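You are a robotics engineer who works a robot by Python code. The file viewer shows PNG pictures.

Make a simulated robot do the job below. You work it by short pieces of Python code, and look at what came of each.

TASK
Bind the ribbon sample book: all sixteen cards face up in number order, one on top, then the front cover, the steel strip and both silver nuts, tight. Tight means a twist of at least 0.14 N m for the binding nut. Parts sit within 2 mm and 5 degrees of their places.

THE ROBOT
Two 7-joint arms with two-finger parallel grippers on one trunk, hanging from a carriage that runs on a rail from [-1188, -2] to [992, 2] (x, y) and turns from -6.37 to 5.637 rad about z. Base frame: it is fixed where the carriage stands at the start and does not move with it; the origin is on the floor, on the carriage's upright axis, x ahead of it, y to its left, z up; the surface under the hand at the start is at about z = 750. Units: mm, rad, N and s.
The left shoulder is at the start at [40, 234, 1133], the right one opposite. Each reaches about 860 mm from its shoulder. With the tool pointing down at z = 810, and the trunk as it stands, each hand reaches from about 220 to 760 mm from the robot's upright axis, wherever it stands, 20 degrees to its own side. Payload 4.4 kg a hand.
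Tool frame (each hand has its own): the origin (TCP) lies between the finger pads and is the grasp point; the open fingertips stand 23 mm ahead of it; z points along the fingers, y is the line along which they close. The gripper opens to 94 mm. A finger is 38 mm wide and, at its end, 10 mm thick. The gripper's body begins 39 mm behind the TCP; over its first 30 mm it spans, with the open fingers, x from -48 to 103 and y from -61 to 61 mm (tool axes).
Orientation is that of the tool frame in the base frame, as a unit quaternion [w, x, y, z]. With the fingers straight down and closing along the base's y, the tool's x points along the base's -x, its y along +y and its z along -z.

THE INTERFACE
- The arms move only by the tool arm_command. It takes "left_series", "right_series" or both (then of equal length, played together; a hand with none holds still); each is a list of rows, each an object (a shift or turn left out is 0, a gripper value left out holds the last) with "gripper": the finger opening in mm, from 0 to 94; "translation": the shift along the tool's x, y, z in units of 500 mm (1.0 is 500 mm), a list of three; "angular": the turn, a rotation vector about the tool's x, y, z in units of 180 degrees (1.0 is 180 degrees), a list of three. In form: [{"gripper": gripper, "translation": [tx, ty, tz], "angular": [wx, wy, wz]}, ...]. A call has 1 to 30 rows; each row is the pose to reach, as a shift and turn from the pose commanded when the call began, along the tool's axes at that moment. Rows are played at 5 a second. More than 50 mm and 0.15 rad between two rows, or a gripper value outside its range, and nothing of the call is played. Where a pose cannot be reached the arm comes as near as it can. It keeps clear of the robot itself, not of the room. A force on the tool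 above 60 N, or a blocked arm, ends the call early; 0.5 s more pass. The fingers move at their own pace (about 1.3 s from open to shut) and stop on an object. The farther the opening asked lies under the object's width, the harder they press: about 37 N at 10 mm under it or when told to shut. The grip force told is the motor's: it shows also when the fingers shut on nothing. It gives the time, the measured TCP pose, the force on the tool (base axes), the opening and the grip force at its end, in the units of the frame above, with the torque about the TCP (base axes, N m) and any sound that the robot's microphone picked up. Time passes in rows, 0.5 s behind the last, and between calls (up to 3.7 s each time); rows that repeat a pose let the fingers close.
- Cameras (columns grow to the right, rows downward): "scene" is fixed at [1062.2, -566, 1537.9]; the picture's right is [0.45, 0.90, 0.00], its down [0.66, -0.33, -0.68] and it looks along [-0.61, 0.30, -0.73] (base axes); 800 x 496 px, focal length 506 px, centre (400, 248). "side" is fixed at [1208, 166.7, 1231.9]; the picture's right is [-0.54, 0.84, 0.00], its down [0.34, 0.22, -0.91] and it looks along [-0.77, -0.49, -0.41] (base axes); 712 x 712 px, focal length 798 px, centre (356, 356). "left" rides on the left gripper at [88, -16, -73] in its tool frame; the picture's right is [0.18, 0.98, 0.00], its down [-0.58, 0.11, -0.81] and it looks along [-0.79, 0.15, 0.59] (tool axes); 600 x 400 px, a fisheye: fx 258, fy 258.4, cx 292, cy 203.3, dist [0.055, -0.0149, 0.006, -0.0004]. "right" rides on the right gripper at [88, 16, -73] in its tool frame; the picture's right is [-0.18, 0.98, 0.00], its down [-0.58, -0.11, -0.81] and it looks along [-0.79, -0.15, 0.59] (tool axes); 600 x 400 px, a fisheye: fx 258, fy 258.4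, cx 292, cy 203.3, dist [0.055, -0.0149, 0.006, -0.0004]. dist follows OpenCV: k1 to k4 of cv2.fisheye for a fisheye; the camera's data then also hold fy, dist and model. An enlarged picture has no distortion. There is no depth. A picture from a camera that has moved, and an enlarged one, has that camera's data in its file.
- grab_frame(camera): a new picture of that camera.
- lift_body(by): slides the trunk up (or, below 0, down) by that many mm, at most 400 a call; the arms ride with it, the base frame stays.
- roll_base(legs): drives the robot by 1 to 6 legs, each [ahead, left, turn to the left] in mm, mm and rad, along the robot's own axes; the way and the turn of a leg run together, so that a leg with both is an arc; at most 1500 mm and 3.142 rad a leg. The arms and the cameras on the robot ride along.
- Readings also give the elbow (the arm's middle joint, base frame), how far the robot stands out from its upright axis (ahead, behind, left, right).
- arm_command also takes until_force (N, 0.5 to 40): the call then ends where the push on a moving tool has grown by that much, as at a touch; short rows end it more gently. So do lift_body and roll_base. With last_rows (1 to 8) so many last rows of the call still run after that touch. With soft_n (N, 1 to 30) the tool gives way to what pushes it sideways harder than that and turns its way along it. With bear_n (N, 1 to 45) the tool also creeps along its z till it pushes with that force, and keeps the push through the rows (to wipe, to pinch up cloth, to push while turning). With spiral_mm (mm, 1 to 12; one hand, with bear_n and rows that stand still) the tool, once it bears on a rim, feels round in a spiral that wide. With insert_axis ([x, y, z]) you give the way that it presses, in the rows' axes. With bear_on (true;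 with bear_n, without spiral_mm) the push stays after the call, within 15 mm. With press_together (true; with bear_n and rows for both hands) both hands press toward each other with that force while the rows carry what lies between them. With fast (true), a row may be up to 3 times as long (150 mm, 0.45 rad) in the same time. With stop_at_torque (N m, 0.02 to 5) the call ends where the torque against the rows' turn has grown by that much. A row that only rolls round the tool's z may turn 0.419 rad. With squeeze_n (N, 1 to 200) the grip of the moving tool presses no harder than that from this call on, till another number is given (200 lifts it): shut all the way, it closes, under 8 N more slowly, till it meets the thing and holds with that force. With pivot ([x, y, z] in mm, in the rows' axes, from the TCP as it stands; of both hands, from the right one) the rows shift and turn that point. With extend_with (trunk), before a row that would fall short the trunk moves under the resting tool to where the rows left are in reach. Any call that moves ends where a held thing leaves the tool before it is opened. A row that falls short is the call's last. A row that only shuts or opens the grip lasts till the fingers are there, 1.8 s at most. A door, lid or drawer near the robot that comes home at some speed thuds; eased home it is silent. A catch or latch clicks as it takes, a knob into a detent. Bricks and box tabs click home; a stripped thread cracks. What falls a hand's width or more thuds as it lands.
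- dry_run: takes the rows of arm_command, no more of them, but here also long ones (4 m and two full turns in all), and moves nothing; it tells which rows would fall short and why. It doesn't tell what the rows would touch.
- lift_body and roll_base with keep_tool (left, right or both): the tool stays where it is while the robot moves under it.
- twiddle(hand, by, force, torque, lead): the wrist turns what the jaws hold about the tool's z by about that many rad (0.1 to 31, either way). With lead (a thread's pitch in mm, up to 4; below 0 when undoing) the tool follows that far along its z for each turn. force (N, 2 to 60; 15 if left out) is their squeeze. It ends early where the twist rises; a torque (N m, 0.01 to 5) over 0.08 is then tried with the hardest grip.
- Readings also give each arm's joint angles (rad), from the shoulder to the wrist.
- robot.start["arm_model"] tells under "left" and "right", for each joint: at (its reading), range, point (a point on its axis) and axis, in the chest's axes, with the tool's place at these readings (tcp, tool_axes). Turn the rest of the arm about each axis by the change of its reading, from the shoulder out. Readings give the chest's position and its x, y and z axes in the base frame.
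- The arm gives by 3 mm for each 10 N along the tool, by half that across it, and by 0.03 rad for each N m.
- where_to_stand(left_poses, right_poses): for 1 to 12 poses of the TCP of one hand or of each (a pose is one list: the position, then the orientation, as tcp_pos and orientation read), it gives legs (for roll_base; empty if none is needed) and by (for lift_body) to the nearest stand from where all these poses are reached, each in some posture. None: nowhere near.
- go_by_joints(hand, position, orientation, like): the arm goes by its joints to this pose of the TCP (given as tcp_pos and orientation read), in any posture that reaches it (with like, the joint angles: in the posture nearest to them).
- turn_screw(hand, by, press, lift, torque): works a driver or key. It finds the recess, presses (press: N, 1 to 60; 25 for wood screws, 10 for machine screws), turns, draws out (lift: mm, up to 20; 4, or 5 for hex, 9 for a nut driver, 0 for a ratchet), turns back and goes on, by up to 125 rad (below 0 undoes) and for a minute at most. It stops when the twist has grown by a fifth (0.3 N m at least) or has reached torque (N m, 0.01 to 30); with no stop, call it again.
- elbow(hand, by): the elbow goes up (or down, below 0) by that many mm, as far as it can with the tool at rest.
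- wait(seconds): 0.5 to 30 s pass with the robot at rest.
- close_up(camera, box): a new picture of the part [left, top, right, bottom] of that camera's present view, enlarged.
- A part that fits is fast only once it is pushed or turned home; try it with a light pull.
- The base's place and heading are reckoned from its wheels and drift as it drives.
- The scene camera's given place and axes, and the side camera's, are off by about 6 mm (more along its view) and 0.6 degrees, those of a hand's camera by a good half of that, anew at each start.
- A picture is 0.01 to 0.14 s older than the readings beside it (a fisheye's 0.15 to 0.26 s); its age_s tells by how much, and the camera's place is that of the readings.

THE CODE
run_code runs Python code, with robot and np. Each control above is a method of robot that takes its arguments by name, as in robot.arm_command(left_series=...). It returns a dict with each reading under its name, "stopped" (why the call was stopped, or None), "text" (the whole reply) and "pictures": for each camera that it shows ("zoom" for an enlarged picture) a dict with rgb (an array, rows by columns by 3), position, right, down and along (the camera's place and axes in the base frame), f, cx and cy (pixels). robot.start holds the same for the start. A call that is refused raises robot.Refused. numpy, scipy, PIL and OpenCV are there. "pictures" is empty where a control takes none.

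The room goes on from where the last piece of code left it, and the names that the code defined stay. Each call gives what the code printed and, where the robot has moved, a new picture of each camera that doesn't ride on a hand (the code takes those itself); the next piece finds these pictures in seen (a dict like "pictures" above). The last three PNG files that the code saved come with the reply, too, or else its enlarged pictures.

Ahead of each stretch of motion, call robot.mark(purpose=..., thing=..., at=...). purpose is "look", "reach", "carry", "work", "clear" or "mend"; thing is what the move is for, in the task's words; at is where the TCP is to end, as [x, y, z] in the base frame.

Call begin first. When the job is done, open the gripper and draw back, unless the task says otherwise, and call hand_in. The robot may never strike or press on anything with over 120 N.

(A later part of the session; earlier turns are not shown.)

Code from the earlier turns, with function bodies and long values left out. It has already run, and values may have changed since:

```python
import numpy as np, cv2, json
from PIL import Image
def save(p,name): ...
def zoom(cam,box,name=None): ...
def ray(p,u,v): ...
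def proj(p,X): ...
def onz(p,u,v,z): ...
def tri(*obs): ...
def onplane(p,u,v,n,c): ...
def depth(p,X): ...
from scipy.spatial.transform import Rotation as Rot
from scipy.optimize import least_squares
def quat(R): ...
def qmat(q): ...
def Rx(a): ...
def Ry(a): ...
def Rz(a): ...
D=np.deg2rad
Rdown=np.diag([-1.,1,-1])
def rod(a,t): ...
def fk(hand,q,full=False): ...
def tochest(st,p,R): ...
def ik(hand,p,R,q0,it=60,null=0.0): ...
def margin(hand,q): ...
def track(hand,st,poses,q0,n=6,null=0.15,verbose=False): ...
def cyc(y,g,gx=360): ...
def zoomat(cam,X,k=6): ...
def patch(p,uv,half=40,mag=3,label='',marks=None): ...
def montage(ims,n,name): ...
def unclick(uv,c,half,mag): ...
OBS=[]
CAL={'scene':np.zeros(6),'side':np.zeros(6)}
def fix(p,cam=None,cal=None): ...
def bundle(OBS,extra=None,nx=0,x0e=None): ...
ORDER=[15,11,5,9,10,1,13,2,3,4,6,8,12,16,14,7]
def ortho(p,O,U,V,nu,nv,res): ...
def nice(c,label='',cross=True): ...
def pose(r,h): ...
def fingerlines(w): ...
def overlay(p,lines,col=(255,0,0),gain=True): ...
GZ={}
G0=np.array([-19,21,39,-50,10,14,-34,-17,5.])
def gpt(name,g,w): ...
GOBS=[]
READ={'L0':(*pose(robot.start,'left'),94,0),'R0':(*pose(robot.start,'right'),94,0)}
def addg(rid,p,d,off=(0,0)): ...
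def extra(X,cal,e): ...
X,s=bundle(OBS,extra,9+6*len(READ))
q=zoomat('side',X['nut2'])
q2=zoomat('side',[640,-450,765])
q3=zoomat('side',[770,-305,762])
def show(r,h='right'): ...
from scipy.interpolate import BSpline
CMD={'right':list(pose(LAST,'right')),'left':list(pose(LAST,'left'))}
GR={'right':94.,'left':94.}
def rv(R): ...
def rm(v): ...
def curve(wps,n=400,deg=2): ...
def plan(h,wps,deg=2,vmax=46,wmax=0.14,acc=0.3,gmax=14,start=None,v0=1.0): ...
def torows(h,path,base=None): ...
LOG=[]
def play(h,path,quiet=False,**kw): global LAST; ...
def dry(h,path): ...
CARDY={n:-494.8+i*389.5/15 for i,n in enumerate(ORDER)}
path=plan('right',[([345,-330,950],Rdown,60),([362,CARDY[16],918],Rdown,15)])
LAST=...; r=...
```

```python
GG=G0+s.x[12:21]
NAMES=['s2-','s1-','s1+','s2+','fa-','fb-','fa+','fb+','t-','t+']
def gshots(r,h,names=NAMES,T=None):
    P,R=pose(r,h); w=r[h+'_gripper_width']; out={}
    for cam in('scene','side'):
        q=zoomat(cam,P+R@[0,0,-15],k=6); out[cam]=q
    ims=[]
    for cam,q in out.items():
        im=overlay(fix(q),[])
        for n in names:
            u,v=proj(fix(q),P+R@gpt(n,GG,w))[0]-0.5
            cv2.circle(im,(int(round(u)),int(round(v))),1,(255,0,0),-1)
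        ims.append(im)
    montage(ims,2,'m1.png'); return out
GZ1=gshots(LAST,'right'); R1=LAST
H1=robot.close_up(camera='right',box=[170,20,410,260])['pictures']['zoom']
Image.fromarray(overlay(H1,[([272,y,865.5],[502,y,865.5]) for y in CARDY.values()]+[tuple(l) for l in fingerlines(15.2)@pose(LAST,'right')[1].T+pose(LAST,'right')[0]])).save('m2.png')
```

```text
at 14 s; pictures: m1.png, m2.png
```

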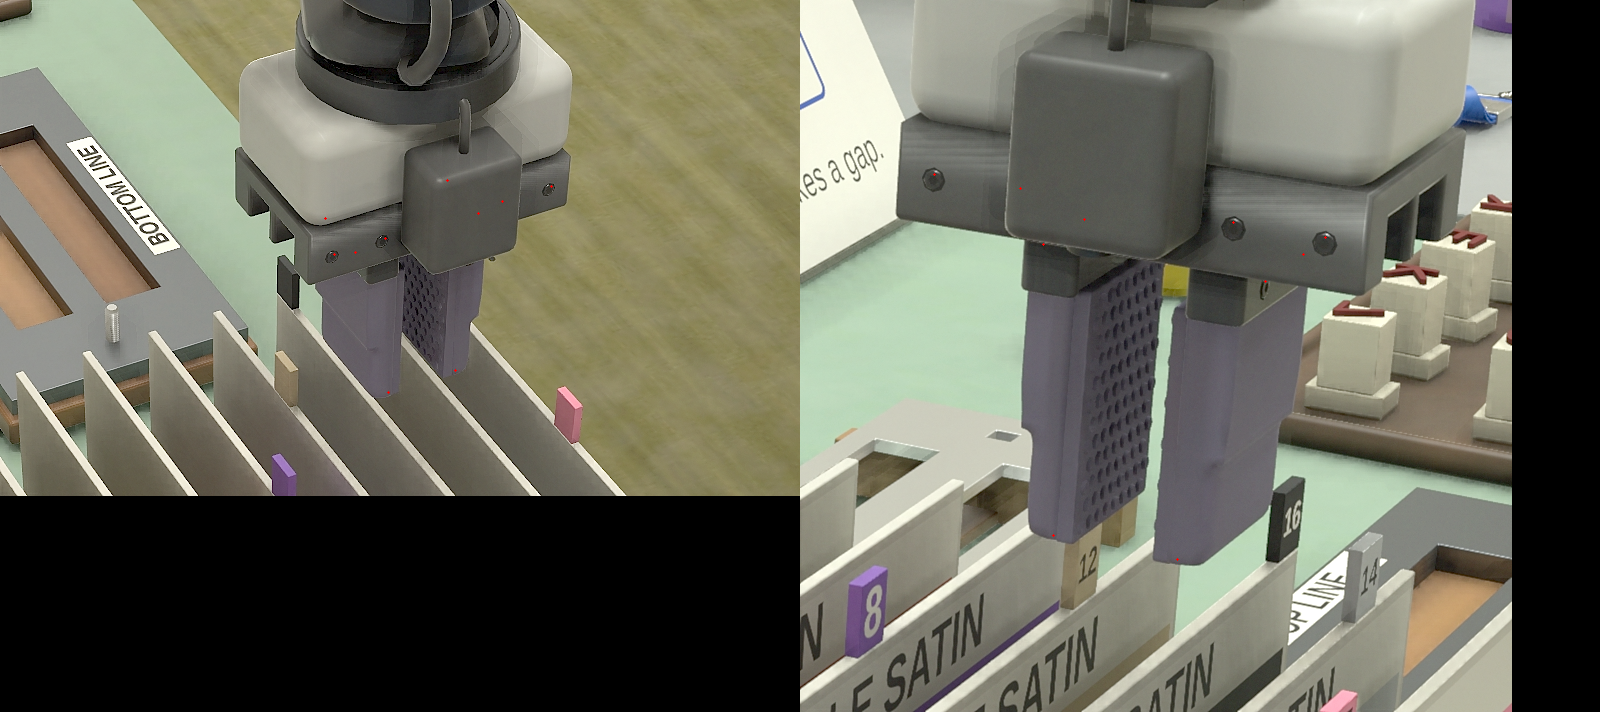

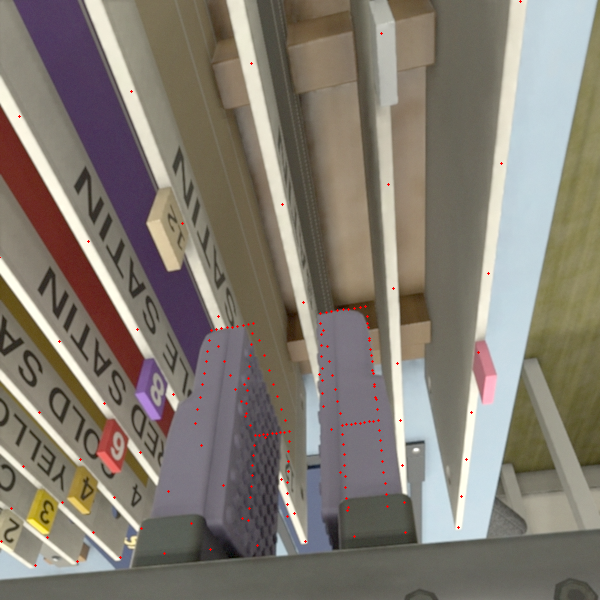

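```python
GX,GZT=362.,860.
robot.mark(purpose='reach',thing='card 16',at=[GX,CARDY[16],GZT])
path=plan('right',[([GX,CARDY[16],895],Rdown,15,0.6),([GX,CARDY[16],GZT],Rdown,15,0.4)])
path.append((path[-1][0],Rdown,0.))
r=play('right',path)
GZ2=gshots(LAST,'right'); R2=LAST
```

```text
t 15.9 stop None | tcp [362.6, -155.3, 858.4] [0.0, -0.002, 1.0, 0.001] F [0.4, -0.4, 0.7] T [-0.06, -0.01, -0.01] w 2.6 37.3 elbow [229.1, -449.3, 1089.3] q [-0.361, 0.672, -1.007, 2.204, 0.012, -1.452, 1.138] chest [280.9, 0.4, 1384.6]
   >> ["right joints allow a turn about the tool's z of: [2.793, -5.411]"]
   rows 6 meas-cmd [ 0.6   1.93 -1.6 ] [2. 0. 4.]
at 16 s; pictures: scene, side, m1.png
```

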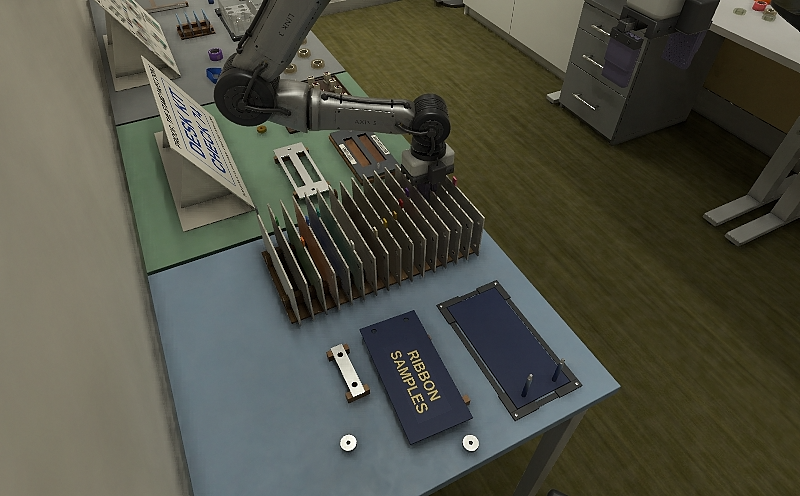

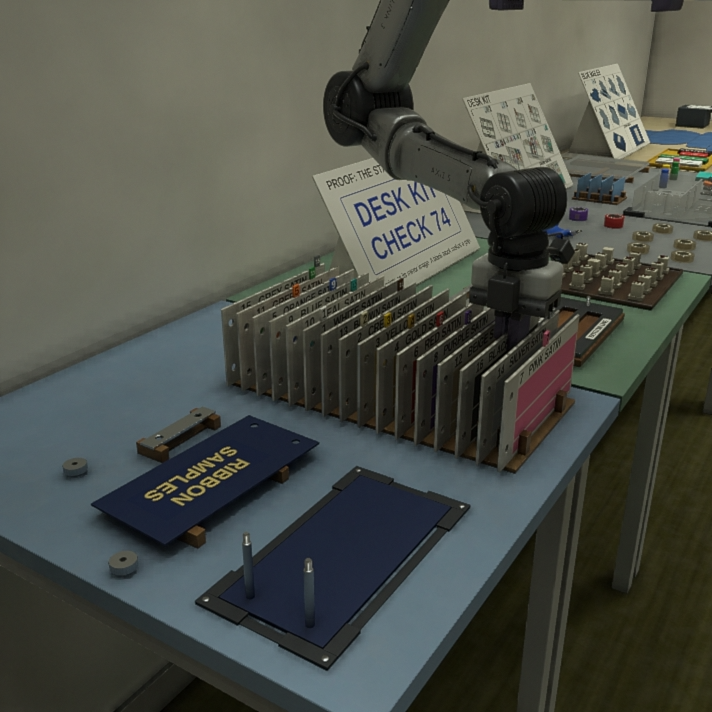

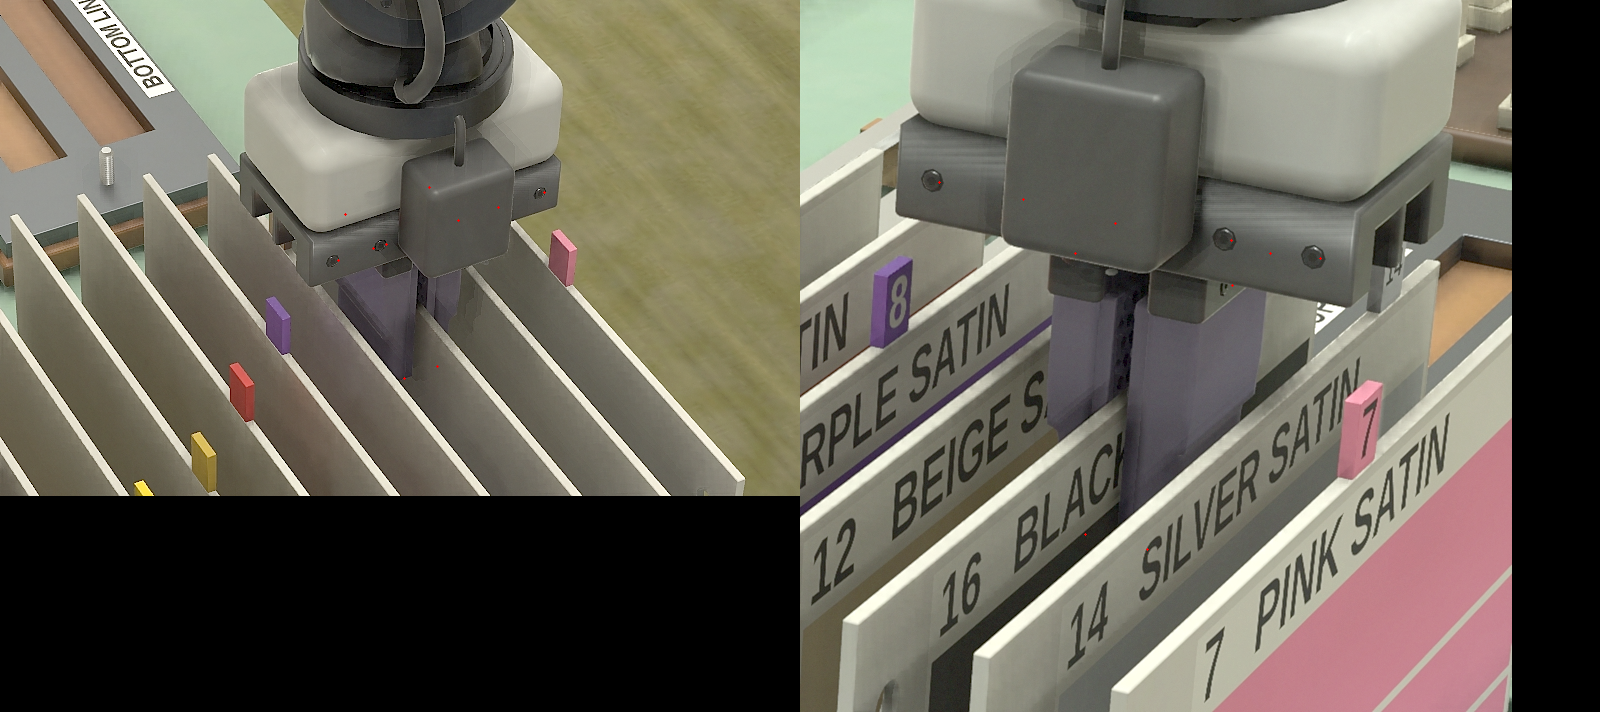

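```python
def boxpts(lo,hi,step=12):
    ax=[np.linspace(a,b,max(2,int(np.ceil((b-a)/step))+1)) for a,b in zip(lo,hi)]
    g=np.stack(np.meshgrid(*ax,indexing='ij'),-1).reshape(-1,3)
    return g[((np.abs(g-lo)<1e-6)|(np.abs(g-hi)<1e-6)).any(1)]
def handpts(w,h='right'):
    cy=16 if h=='right' else -16
    d={'fing':np.vstack([boxpts([-19,a,-5],[19,b,23],6) for a,b in((w/2,w/2+10),(-w/2-10,-w/2))]+[boxpts([-19,a,-39],[19,b,-5],6) for a,b in((w/2,w/2+15),(-w/2-15,-w/2))]),
       'body':np.vstack([boxpts([-28,-49,-98],[28,49,-39]),boxpts([-48,-19,-90],[-26,19,-45])]),
       'cam':boxpts([78,cy-20,-105],[118,cy+20,-58])}
    u=np.random.RandomState(0).randn(300,3); u/=np.linalg.norm(u,axis=1)[:,None]
    d['wrist']=u*56+[0,0,-162]
    return d
CARDPTS=boxpts([-140,-1.5,-5.5],[90,1.5,104.5],7)
INRACK=list(ORDER); NSTACK=0
def obstacles(skip=None):
    o={'table':([240,-740,700],[862,-48,750]),'pegs':([315,-510,750],[460,-88,786]),'stack':([587,-244,750],[817,-120,755.3+3*NSTACK]),
       'post1':([797.6,-211,750],[805.6,-203,822.4]),'post2':([797.6,-147,750],[805.6,-139,822.4]),
       'cover':([566,-418,750],[802,-294,769.3]),'strip':([578,-476,750],[686,-434,769.6]),'nut1':([732,-516,750],[762,-486,762.5]),'nut2':([817,-346,750],[847,-316,762.5])}
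    for n in INRACK:
        if n==skip: continue
        y=CARDY[n]; o['c%d'%n]=([272,y-1.5,755],[502,y+1.5,865.5])
        xt=TABX(n); o['tab%d'%n]=([xt-7,y-1.5,865],[xt+7,y+1.5,880])
    return o
TABX=lambda n:448-(n-1)*11.1
def boxd(P,lo,hi):
    q=np.maximum(np.array(lo)-P,P-np.array(hi)); return np.linalg.norm(np.maximum(q,0),axis=1)+np.minimum(q.max(1),0)
SH={'right':np.array([321,-234,1384.6])}
def check(path,held=None,skip=None,h='right',thr=12,obs=None,start=None):
    obs=obs or obstacles(skip); res={}; prev=start or (CMD[h][0],CMD[h][1],GR[h]); ds=[]
    for i,(p,R,g) in enumerate(path):
        for a in(0.5,1):
            pp=prev[0]*(1-a)+p*a; RR=rm(a*rv(R@prev[1].T))@prev[1]
            parts=handpts(max(g,3),h)
            if held is not None: parts['held']=held
            for k,Q in parts.items():
                W=Q@RR.T+pp
                for o,(lo,hi) in obs.items():
                    d=boxd(W,lo,hi).min()
                    if d<thr and d<res.get((k,o),(99,))[0]: res[k,o]=(round(float(d),1),i)
        ds.append(np.linalg.norm(p-162*R[:,2]-SH[h])); prev=(p,R,g)
    print('rows',len(path),'reach %.0f..%.0f'%(min(ds),max(ds)),res)
for n,cam,uv in((16,'side',(1287-800,478)),(7,'side',None)): pass
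print('tab16',onplane(fix(GZ1['side']),1289-800,483,[0,1,0],CARDY[16]),'tab8',onplane(fix(GZ1['side']),869-800,574,[0,1,0],CARDY[8]))
AL,BE=D(2),D(7)
RPL=Rx(-AL)@Ry(BE)@Rx(D(90))@Rdown
POSTM=np.array([801.64,-175.05,822.4]); HMID=np.array([-125.,0,49.5])
def placepos(zmid,R=None,mid=None): return np.r_[POSTM[:2],zmid]-(RPL if R is None else R)@(HMID if mid is None else mid)
def part(R0,R1,a): return rm(a*rv(R1@R0.T))@R0
def carry(y,ph,Rh,R0=Rdown):
    return [([GX,y,905],R0,0,0.8),([470,y,950],R0),([585,y,972],R0),([650,0.45*y+0.55*(ph[1]-5),965],part(R0,Rh,0.5)),(ph+[0,0,55],Rh),(ph,Rh,0,0.5)]
ph=placepos(832); print(ph)
path=plan('right',carry(CARDY[16],ph,RPL))
check(path,CARDPTS,16); print(dry('right',path))
o=track('right',(280.5,0,1384.6),[(p,R) for p,R,g in path],LAST['right_joint angles'],n=1,null=0)
print(o[-1],min(x[2] for x in o))
```

```text
tab16 [ 278.72 -157.23  882.05] tab8 [ 375.79 -209.17  882.08]
[ 677.57 -223.99  848.95]
rows 20 reach 319..657 {('fing', 'c12'): (8.7, 0), ('fing', 'c14'): (8.7, 0), ('held', 'table'): (9.6, 0), ('held', 'pegs'): (-16.4, 0), ('held', 'post2'): (6.8, 19), ('held', 'post1'): (9.0, 19)}
every row is in reach
(array([ 0.17,  0.34, -0.2 ,  0.91,  1.93, -1.61, -0.4 ]), np.float64(1.1537990912641237e-05), np.float64(0.3955270424957138), array([ 409.99, -355.01, 1040.13])) 0.12526362374705302
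at 16 s; pictures: scene, side
```

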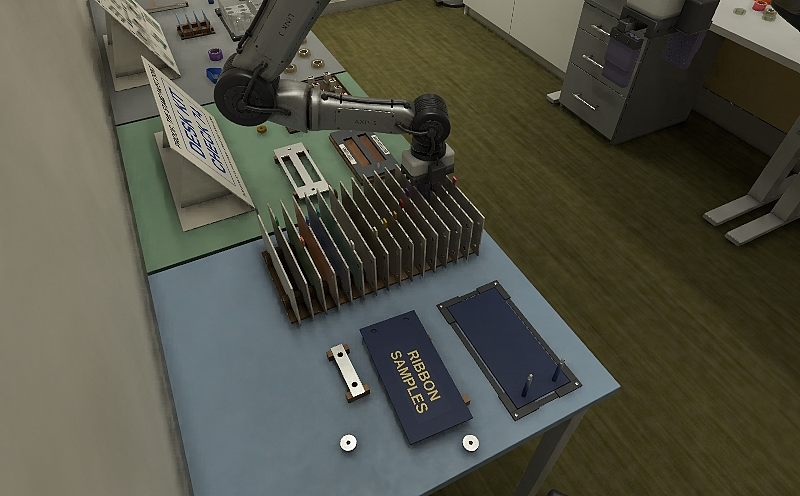

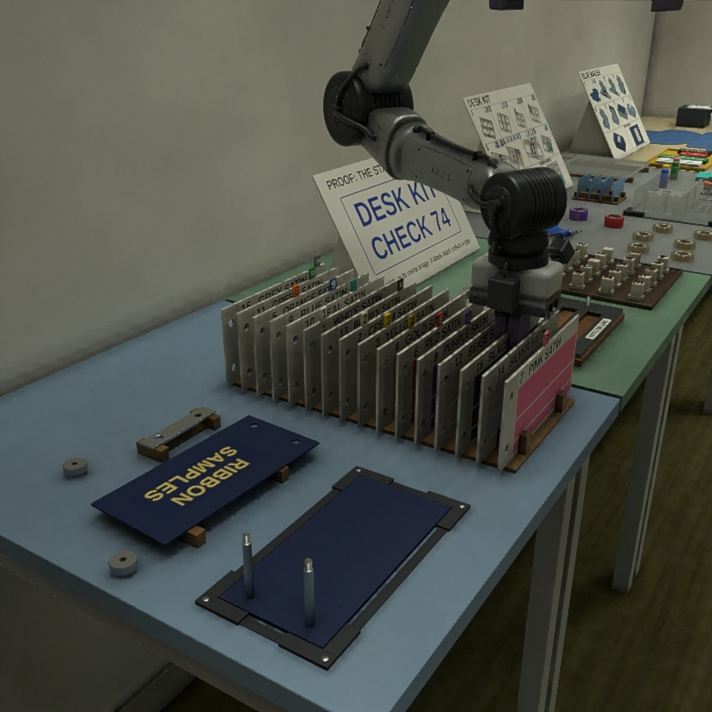

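```python
TABX=lambda n:278.7+(16-n)*12.14
_ob=obstacles
def obstacles(skip=None):
    o=_ob(skip)
    for k in o:
        if k.startswith('tab') and k!='table': o[k][1][2]=882.2
    if skip is not None:
        y=CARDY[skip]; del o['pegs']; o['pegsA']=([315,-520,750],[460,y-14,786]); o['pegsB']=([315,y+14,750],[460,-80,786])
    return o
check(path,CARDPTS,16)
robot.mark(purpose='carry',thing='card 16',at=ph.tolist())
r=play('right',path); R3=LAST
INRACK.remove(16)
def holeviews(p,R,name='m1.png',hm=None):
    hm=HMID if hm is None else hm
    H=[p+R@(hm+[0,1.5,s*32]) for s in(-1,1)]; out={}; ims=[]
    for cam in('scene','side'):
        q=zoomat(cam,(H[0]+H[1])/2); out[cam]=q
        t=np.linspace(0,2*np.pi,17)[:-1]
        im=overlay(fix(q),[])
        for c in H:
            for u,v in proj(fix(q),c+4.75*(np.outer(np.cos(t),R[:,0])+np.outer(np.sin(t),R[:,2])))-0.5: cv2.circle(im,(int(round(u)),int(round(v))),1,(255,0,0),-1)
        ims.append(im)
    montage(ims,2,name); return out
HV=holeviews(*CMD['right'])
save(robot.grab_frame(camera='right')['pictures']['right'],'r0.png')
```

```text
rows 20 reach 319..657 {('fing', 'c12'): (8.7, 0), ('fing', 'tab12'): (12.0, 0), ('fing', 'c14'): (8.7, 0), ('held', 'table'): (9.6, 0), ('held', 'post2'): (6.8, 19), ('held', 'post1'): (9.0, 19)}
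t 20.4 stop None | tcp [678.4, -223.9, 849.1] [-0.041, 0.043, 0.719, 0.692] F [-0.1, -0.3, 0.0] T [-0.06, -0.01, -0.02] w 2.6 36.9 elbow [409.1, -352.9, 1039.7] q [0.162, 0.344, -0.192, 0.918, 1.925, -1.609, -0.394] chest [281.0, 0.9, 1384.8]
   >> ["right joints allow a turn about the tool's z of: [3.491, -2.618]"]
   rows 20 meas-cmd [0.83 0.09 0.15] [-3.39 -3.26 -0.44]
at 20 s; pictures: scene, side, m1.png, r0.png
```

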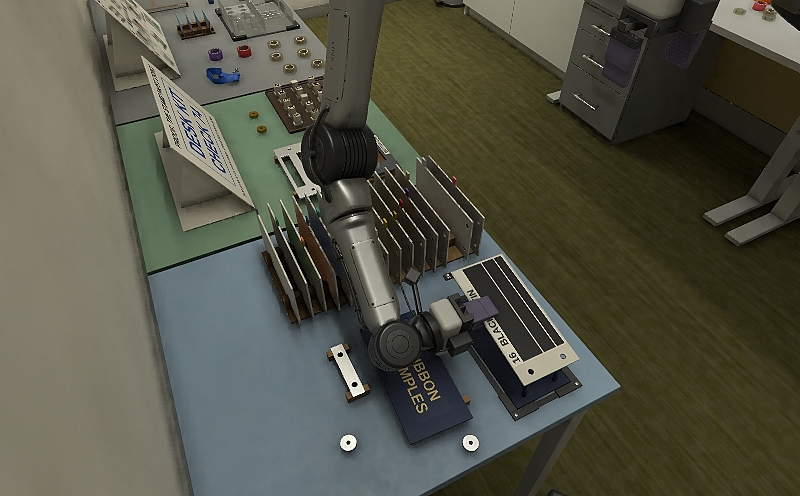

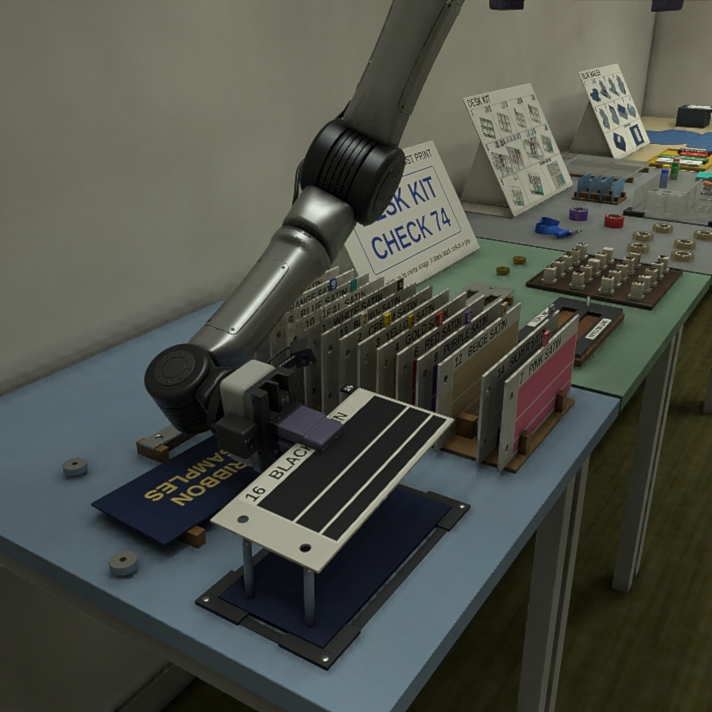

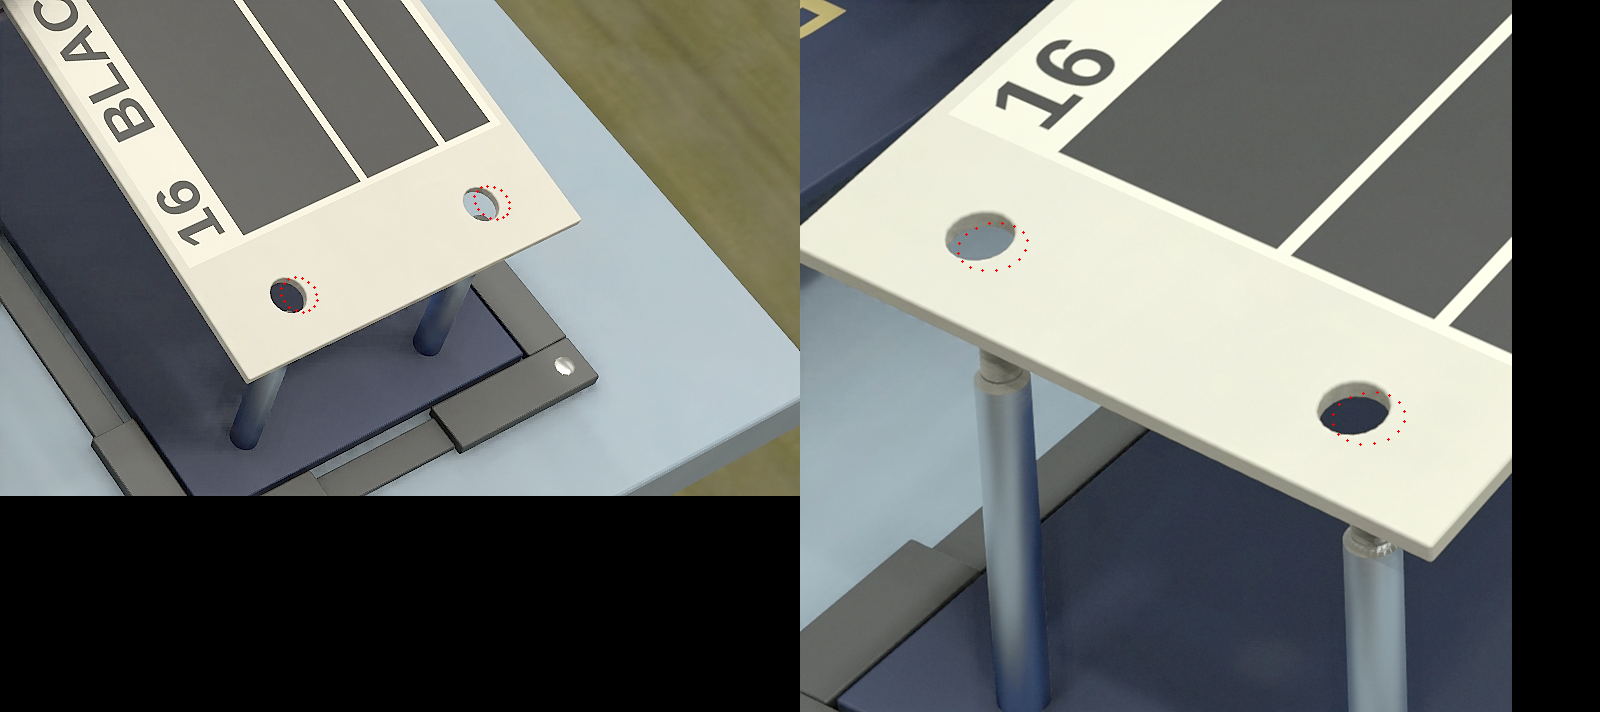

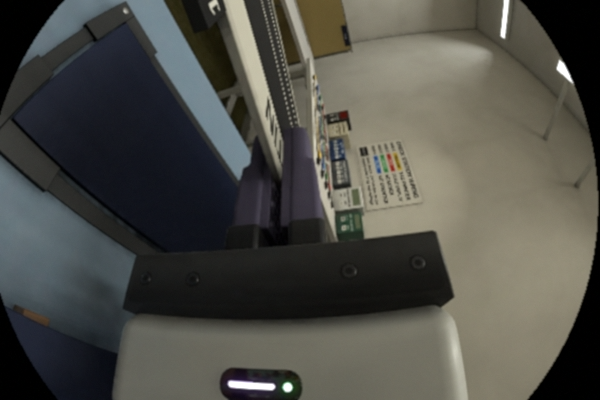

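```python
from scipy.ndimage import gaussian_filter, map_coordinates
def findhole(q,C,U,V,r0=4.75,search=5.5,res=0.1,dbg=None,lab=''):
    p=fix(q); n=int(2*(r0+search+2.5)/res)|1; c0=(n-1)/2
    im=ortho(p,C,U,V,n,n,res); f=np.sqrt(im.astype(np.float32))
    f=gaussian_filter(f,(1.2,1.2,0)); gy,gx=np.gradient(f,axis=(0,1))
    t=np.linspace(0,2*np.pi,60,endpoint=False); ct,st=np.cos(t),np.sin(t)
    m=int(search/res); off=np.arange(-m,m+1,2); OX,OY=np.meshgrid(off,off)
    def radial(cx,cy,r):
        xs=np.rint(cx[...,None]+r*ct).astype(int); ys=np.rint(cy[...,None]+r*st).astype(int)
        return np.linalg.norm(gx[ys,xs]*ct[:,None]+gy[ys,xs]*st[:,None],axis=-1)
    sc=np.sqrt(radial(c0+OX,c0+OY,r0/res)).mean(-1)-np.sqrt(radial(c0+OX,c0+OY,(r0+1.3)/res)).mean(-1)
    i=np.unravel_index(sc.argmax(),sc.shape); c=np.array([c0+OX[i],c0+OY[i]],float); r=r0/res
    for it in range(3):
        rr=r+np.arange(-7,7.01,0.25); xs=c[0]+np.outer(ct,rr); ys=c[1]+np.outer(st,rr)
        g=np.linalg.norm(np.stack([map_coordinates(gx[...,k],[ys,xs],order=1)*ct[:,None]+map_coordinates(gy[...,k],[ys,xs],order=1)*st[:,None] for k in range(3)],-1),axis=-1)
        j=g.argmax(1); E=np.c_[xs[np.arange(60),j],ys[np.arange(60),j]]
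        s=least_squares(lambda x:np.linalg.norm(E-x[:2],axis=1)-x[2],np.r_[c,r],loss='cauchy',f_scale=0.8); c=s.x[:2]; r=s.x[2]
    Xc=np.array(C)+(c[0]-c0)*res*np.array(U)+(c[1]-c0)*res*np.array(V)
    if dbg is not None:
        d=nice(im,lab,False)
        for k in range(0,60,3): cv2.circle(d,(int(round(c[0]+r*ct[k])),int(round(c[1]+r*st[k]))),1,(255,0,0),-1)
        dbg.append(d)
    return proj(p,Xc)[0],r*res,np.median(np.abs(s.fun))*res
def holes(Hs,U,V,r0=4.75,search=5.5,name='m1.png',views=None):
    mid=np.mean(Hs,0); views=views or {c:zoomat(c,mid) for c in('scene','side')}; dbg=[]; out=[]
    for H in Hs:
        o=[];info=[]
        for cam,q in views.items():
            uv,r,e=findhole(q,H,U,V,r0,search,dbg=dbg,lab=cam); o.append((fix(q),*uv)); info+=[r,e]
        Xh,e=tri(*o); out.append(Xh); print('  hole',Xh,'gap %.2f'%(2*e[0]),np.array(info))
    if name: montage(dbg,4,name)
    return np.array(out)
def cardholes(name='m1.png'):
    p,R=CMD['right']; Hs=[p+R@(HMID+[0,1.5,s*32]) for s in(-1,1)]
    H=holes(Hs,R[:,0],R[:,2],name=name)-1.5*R[:,1]
    mid=H.mean(0); d=H[1]-H[0]
    print('  mid-post',mid[:2]-POSTM[:2],'z %.2f'%mid[2],'spacing %.2f'%np.linalg.norm(d),'yaw mrad %.1f'%(-1000*d[0]/d[1]),'pitch mrad %.1f'%(1000*d[2]/d[1]),'in tool',R.T@(mid-p))
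    return H
H=cardholes()
# card far corners for its true yaw and roll
p,R=CMD['right']; ims=[]
for nm,c in(('far+y',[90,1.5,104.5]),('near+y',[-140,1.5,104.5]),('near-y',[-140,1.5,-5.5])):
    Pc=H.mean(0)+R@(np.array(c)-HMID)
    for cam in('scene','side'): ims.append(nice(ortho(fix(zoomat(cam,Pc)),Pc,R[:,0],R[:,2],161,161,0.1),nm+cam))
montage(ims,6,'m2.png')
q=zoomat('side',p-150*R[:,2],k=4); Image.fromarray(overlay(fix(q),[])).save('m3.png'); WZ=q
```

```text
hole [ 800.9  -209.83  834.83] gap 0.30 [4.8  0.03 4.8  0.02]
  hole [ 800.88 -146.04  832.2 ] gap 0.23 [4.85 0.03 4.77 0.02]
  mid-post [-0.93 -2.93] z 832.03 spacing 63.84 yaw mrad 0.3 pitch mrad -41.2 in tool [-124.09   -0.19   46.57]
at 20 s; pictures: m1.png, m2.png, m3.png
```

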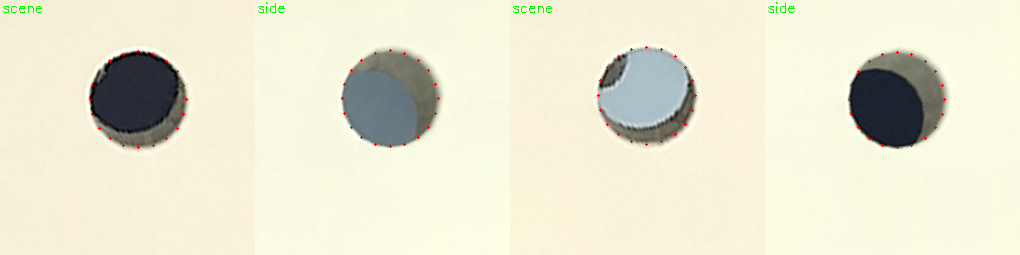

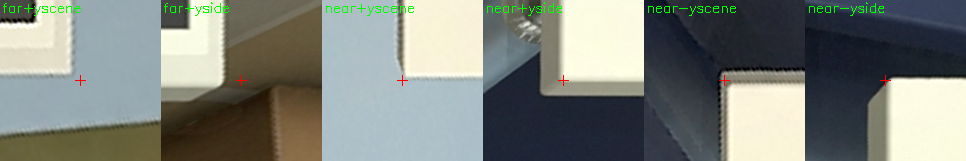

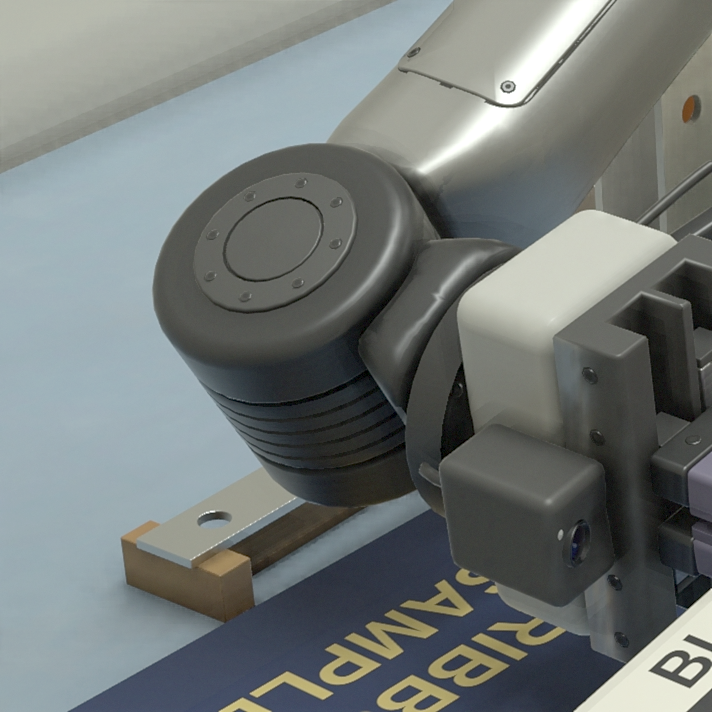

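```python
def lower(H,zmid,force=4):
    p,R=CMD['right']; mid=H.mean(0); d=np.r_[POSTM[:2],zmid]-mid
    pe=p+d
    path=plan('right',[(np.r_[pe[:2],p[2]-2],R,0),(np.r_[pe[:2],p[2]-8],R,0),(pe,R,0)],vmax=5,acc=0.6)
    robot.mark(purpose='carry',thing=THING,at=pe.tolist())
    return play('right',path,until_force=force)
THING='card 16'
r=lower(H,807)
HV=holeviews(*CMD['right'],hm=np.array([-124.09,-0.19,46.57]))
save(robot.grab_frame(camera='right')['pictures']['right'],'r0.png')
p,R=CMD['right']; q=zoomat('side',p-120*R[:,2]-[0,0,20],k=4); Image.fromarray(overlay(fix(q),[])).save('m3.png')
```

```text
t 22.2 stop None | tcp [678.0, -220.3, 825.1] [-0.041, 0.043, 0.719, 0.692] F [-0.5, 0.0, -0.1] T [-0.03, -0.04, -0.01] w 2.6 36.7 elbow [433.7, -339.8, 1042.9] q [0.23, 0.311, -0.209, 0.737, 1.901, -1.637, -0.503] chest [280.9, 1.0, 1384.8]
   >> ["right joints allow a turn about the tool's z of: [3.491, -2.443]"]
   rows 7 meas-cmd [-0.5   0.76  1.17] [-3.39 -3.26 -0.44]
at 22 s; pictures: scene, side, m1.png, r0.png, m3.png
```

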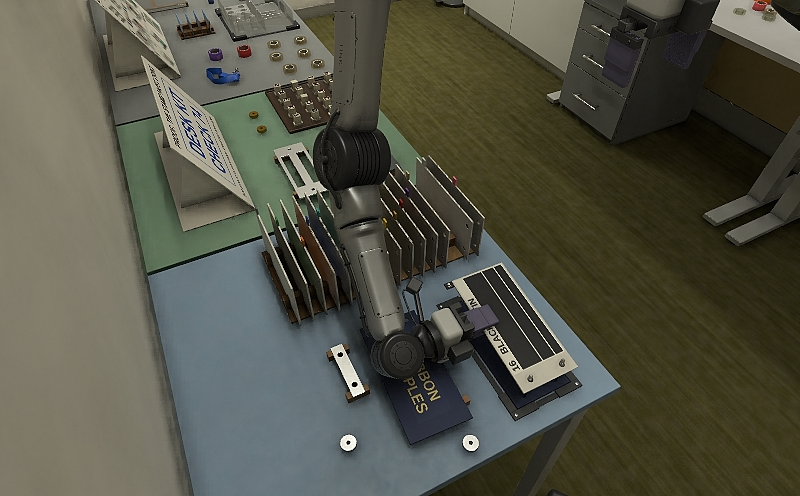

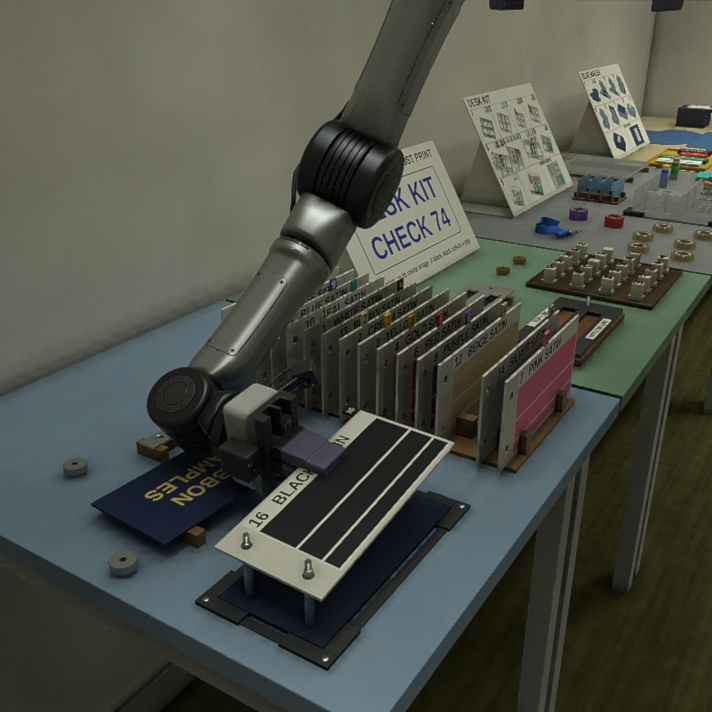

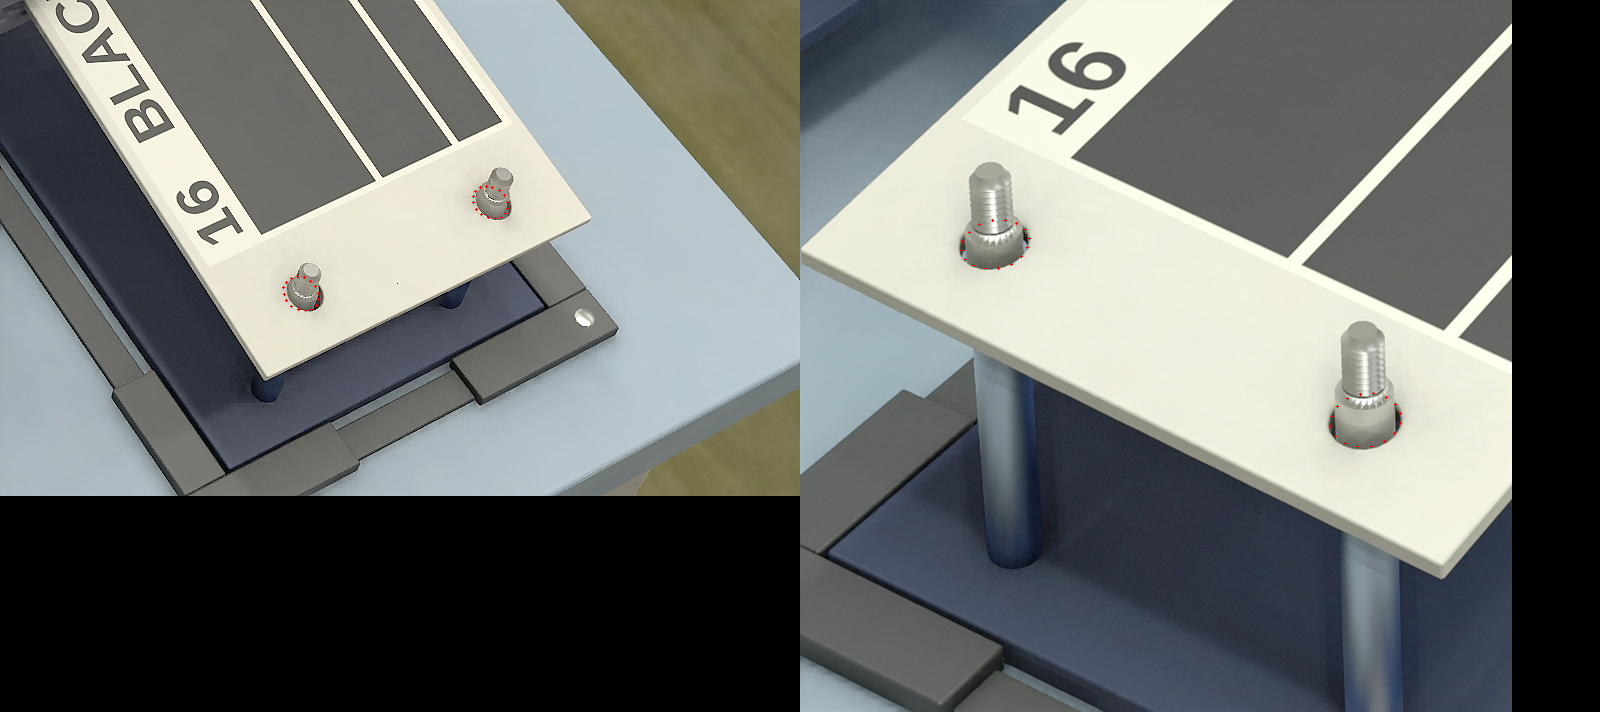

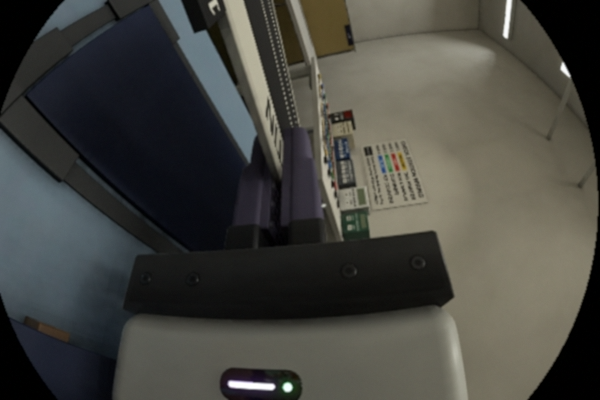

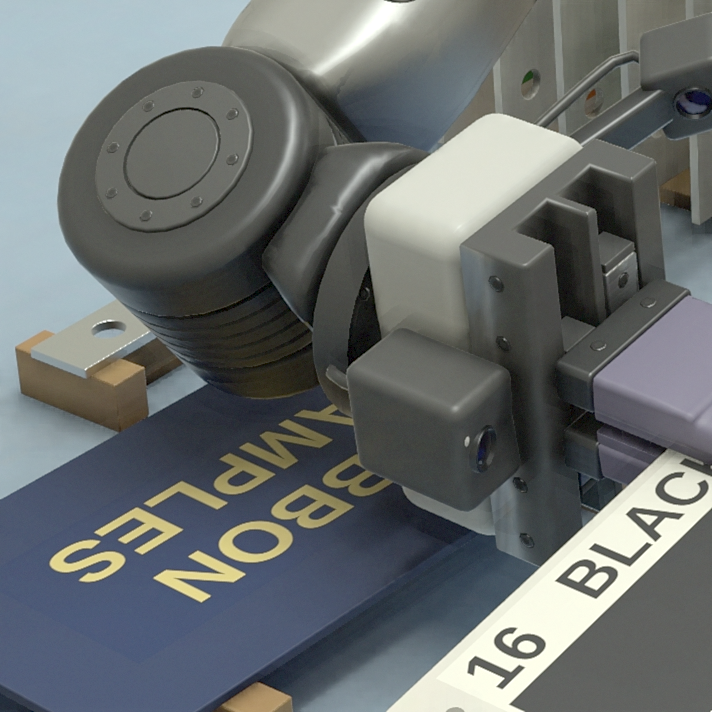

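```python
p,R=CMD['right']; PLOW=p.copy()
robot.mark(purpose='clear',thing='card 16',at=p.tolist())
r=play('right',[(p,R,70.)])
def bookviews(name='m1.png',k=3):
    a=zoomat('scene',[715,-175,785],k=k); b=zoomat('side',[725,-175,785],k=k*0.85)
    montage([overlay(a,[]),overlay(b,[])],2,name); return a,b
bookviews()
```

```text
t 23.5 stop None | tcp [679.7, -219.8, 824.8] [-0.039, 0.043, 0.718, 0.694] F [0.4, -0.3, -0.6] T [-0.03, -0.02, 0.03] w 69.8 0.2 elbow [436.1, -340.7, 1044.6] q [0.234, 0.307, -0.208, 0.724, 1.902, -1.642, -0.513] chest [280.9, 0.9, 1384.8]
   >> ["right joints allow a turn about the tool's z of: [3.491, -2.443]"]
   rows 1 meas-cmd [1.2  1.26 0.87] [ 0.69 -6.22 -3.47]
at 24 s; pictures: scene, side, m1.png
```

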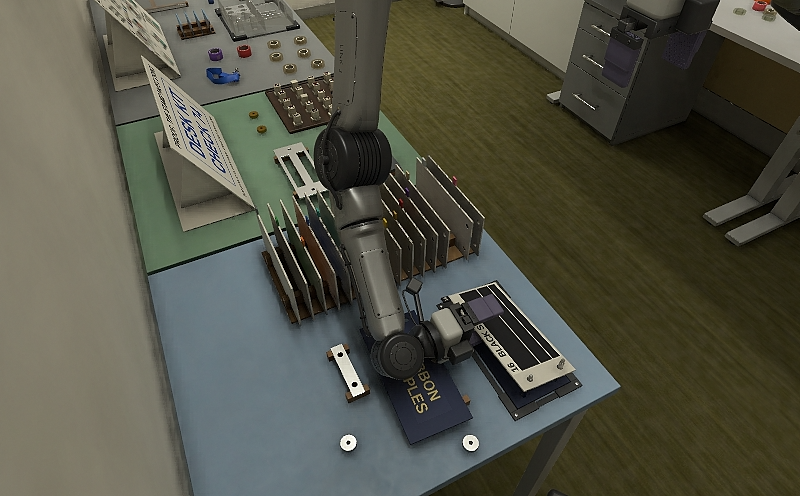

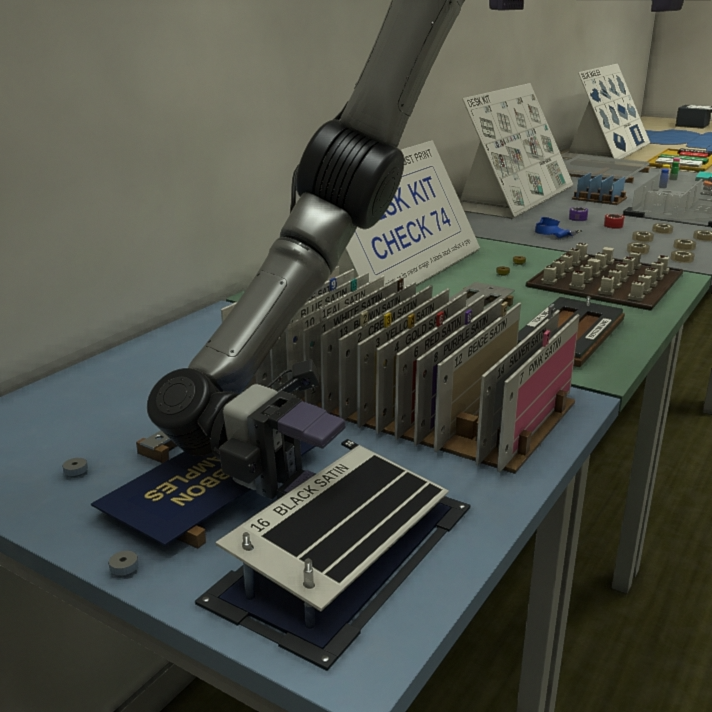

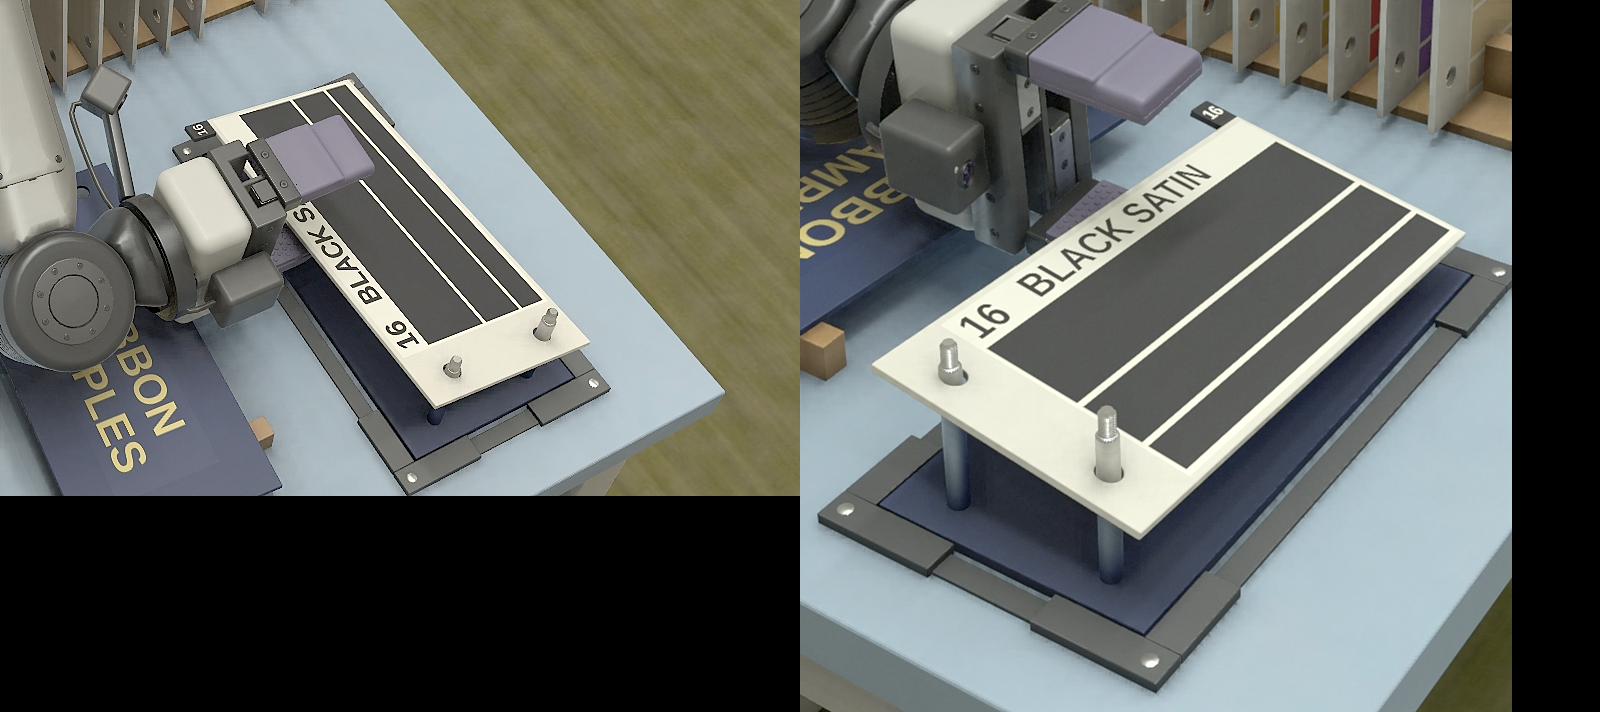

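```python
p,R=CMD['right']
pe=p+[-12,-42,1]
path=plan('right',[(pe,R,70)],vmax=20); check(path,thr=6)
robot.mark(purpose='clear',thing='card 16',at=pe.tolist())
r=play('right',path)
bookviews();
```

```text
rows 6 reach 677..680 {('body', 'cover'): (4.7, 3), ('wrist', 'cover'): (4.4, 0), ('fing', 'cover'): (4.8, 3)}
t 25.0 stop None | tcp [667.9, -262.8, 823.9] [-0.039, 0.042, 0.718, 0.694] F [0.6, -0.1, -0.8] T [0.01, 0.01, 0.01] w 69.8 0.0 elbow [433.8, -359.7, 1050.4] q [0.234, 0.361, -0.183, 0.679, 1.915, -1.714, -0.548] chest [281.0, 0.8, 1384.8]
   >> ["right joints allow a turn about the tool's z of: [3.665, -2.443]"]
   rows 6 meas-cmd [ 1.4   0.26 -1.03] [ 0.78 -7.6  -2.03]
at 25 s; pictures: scene, side, m1.png
```

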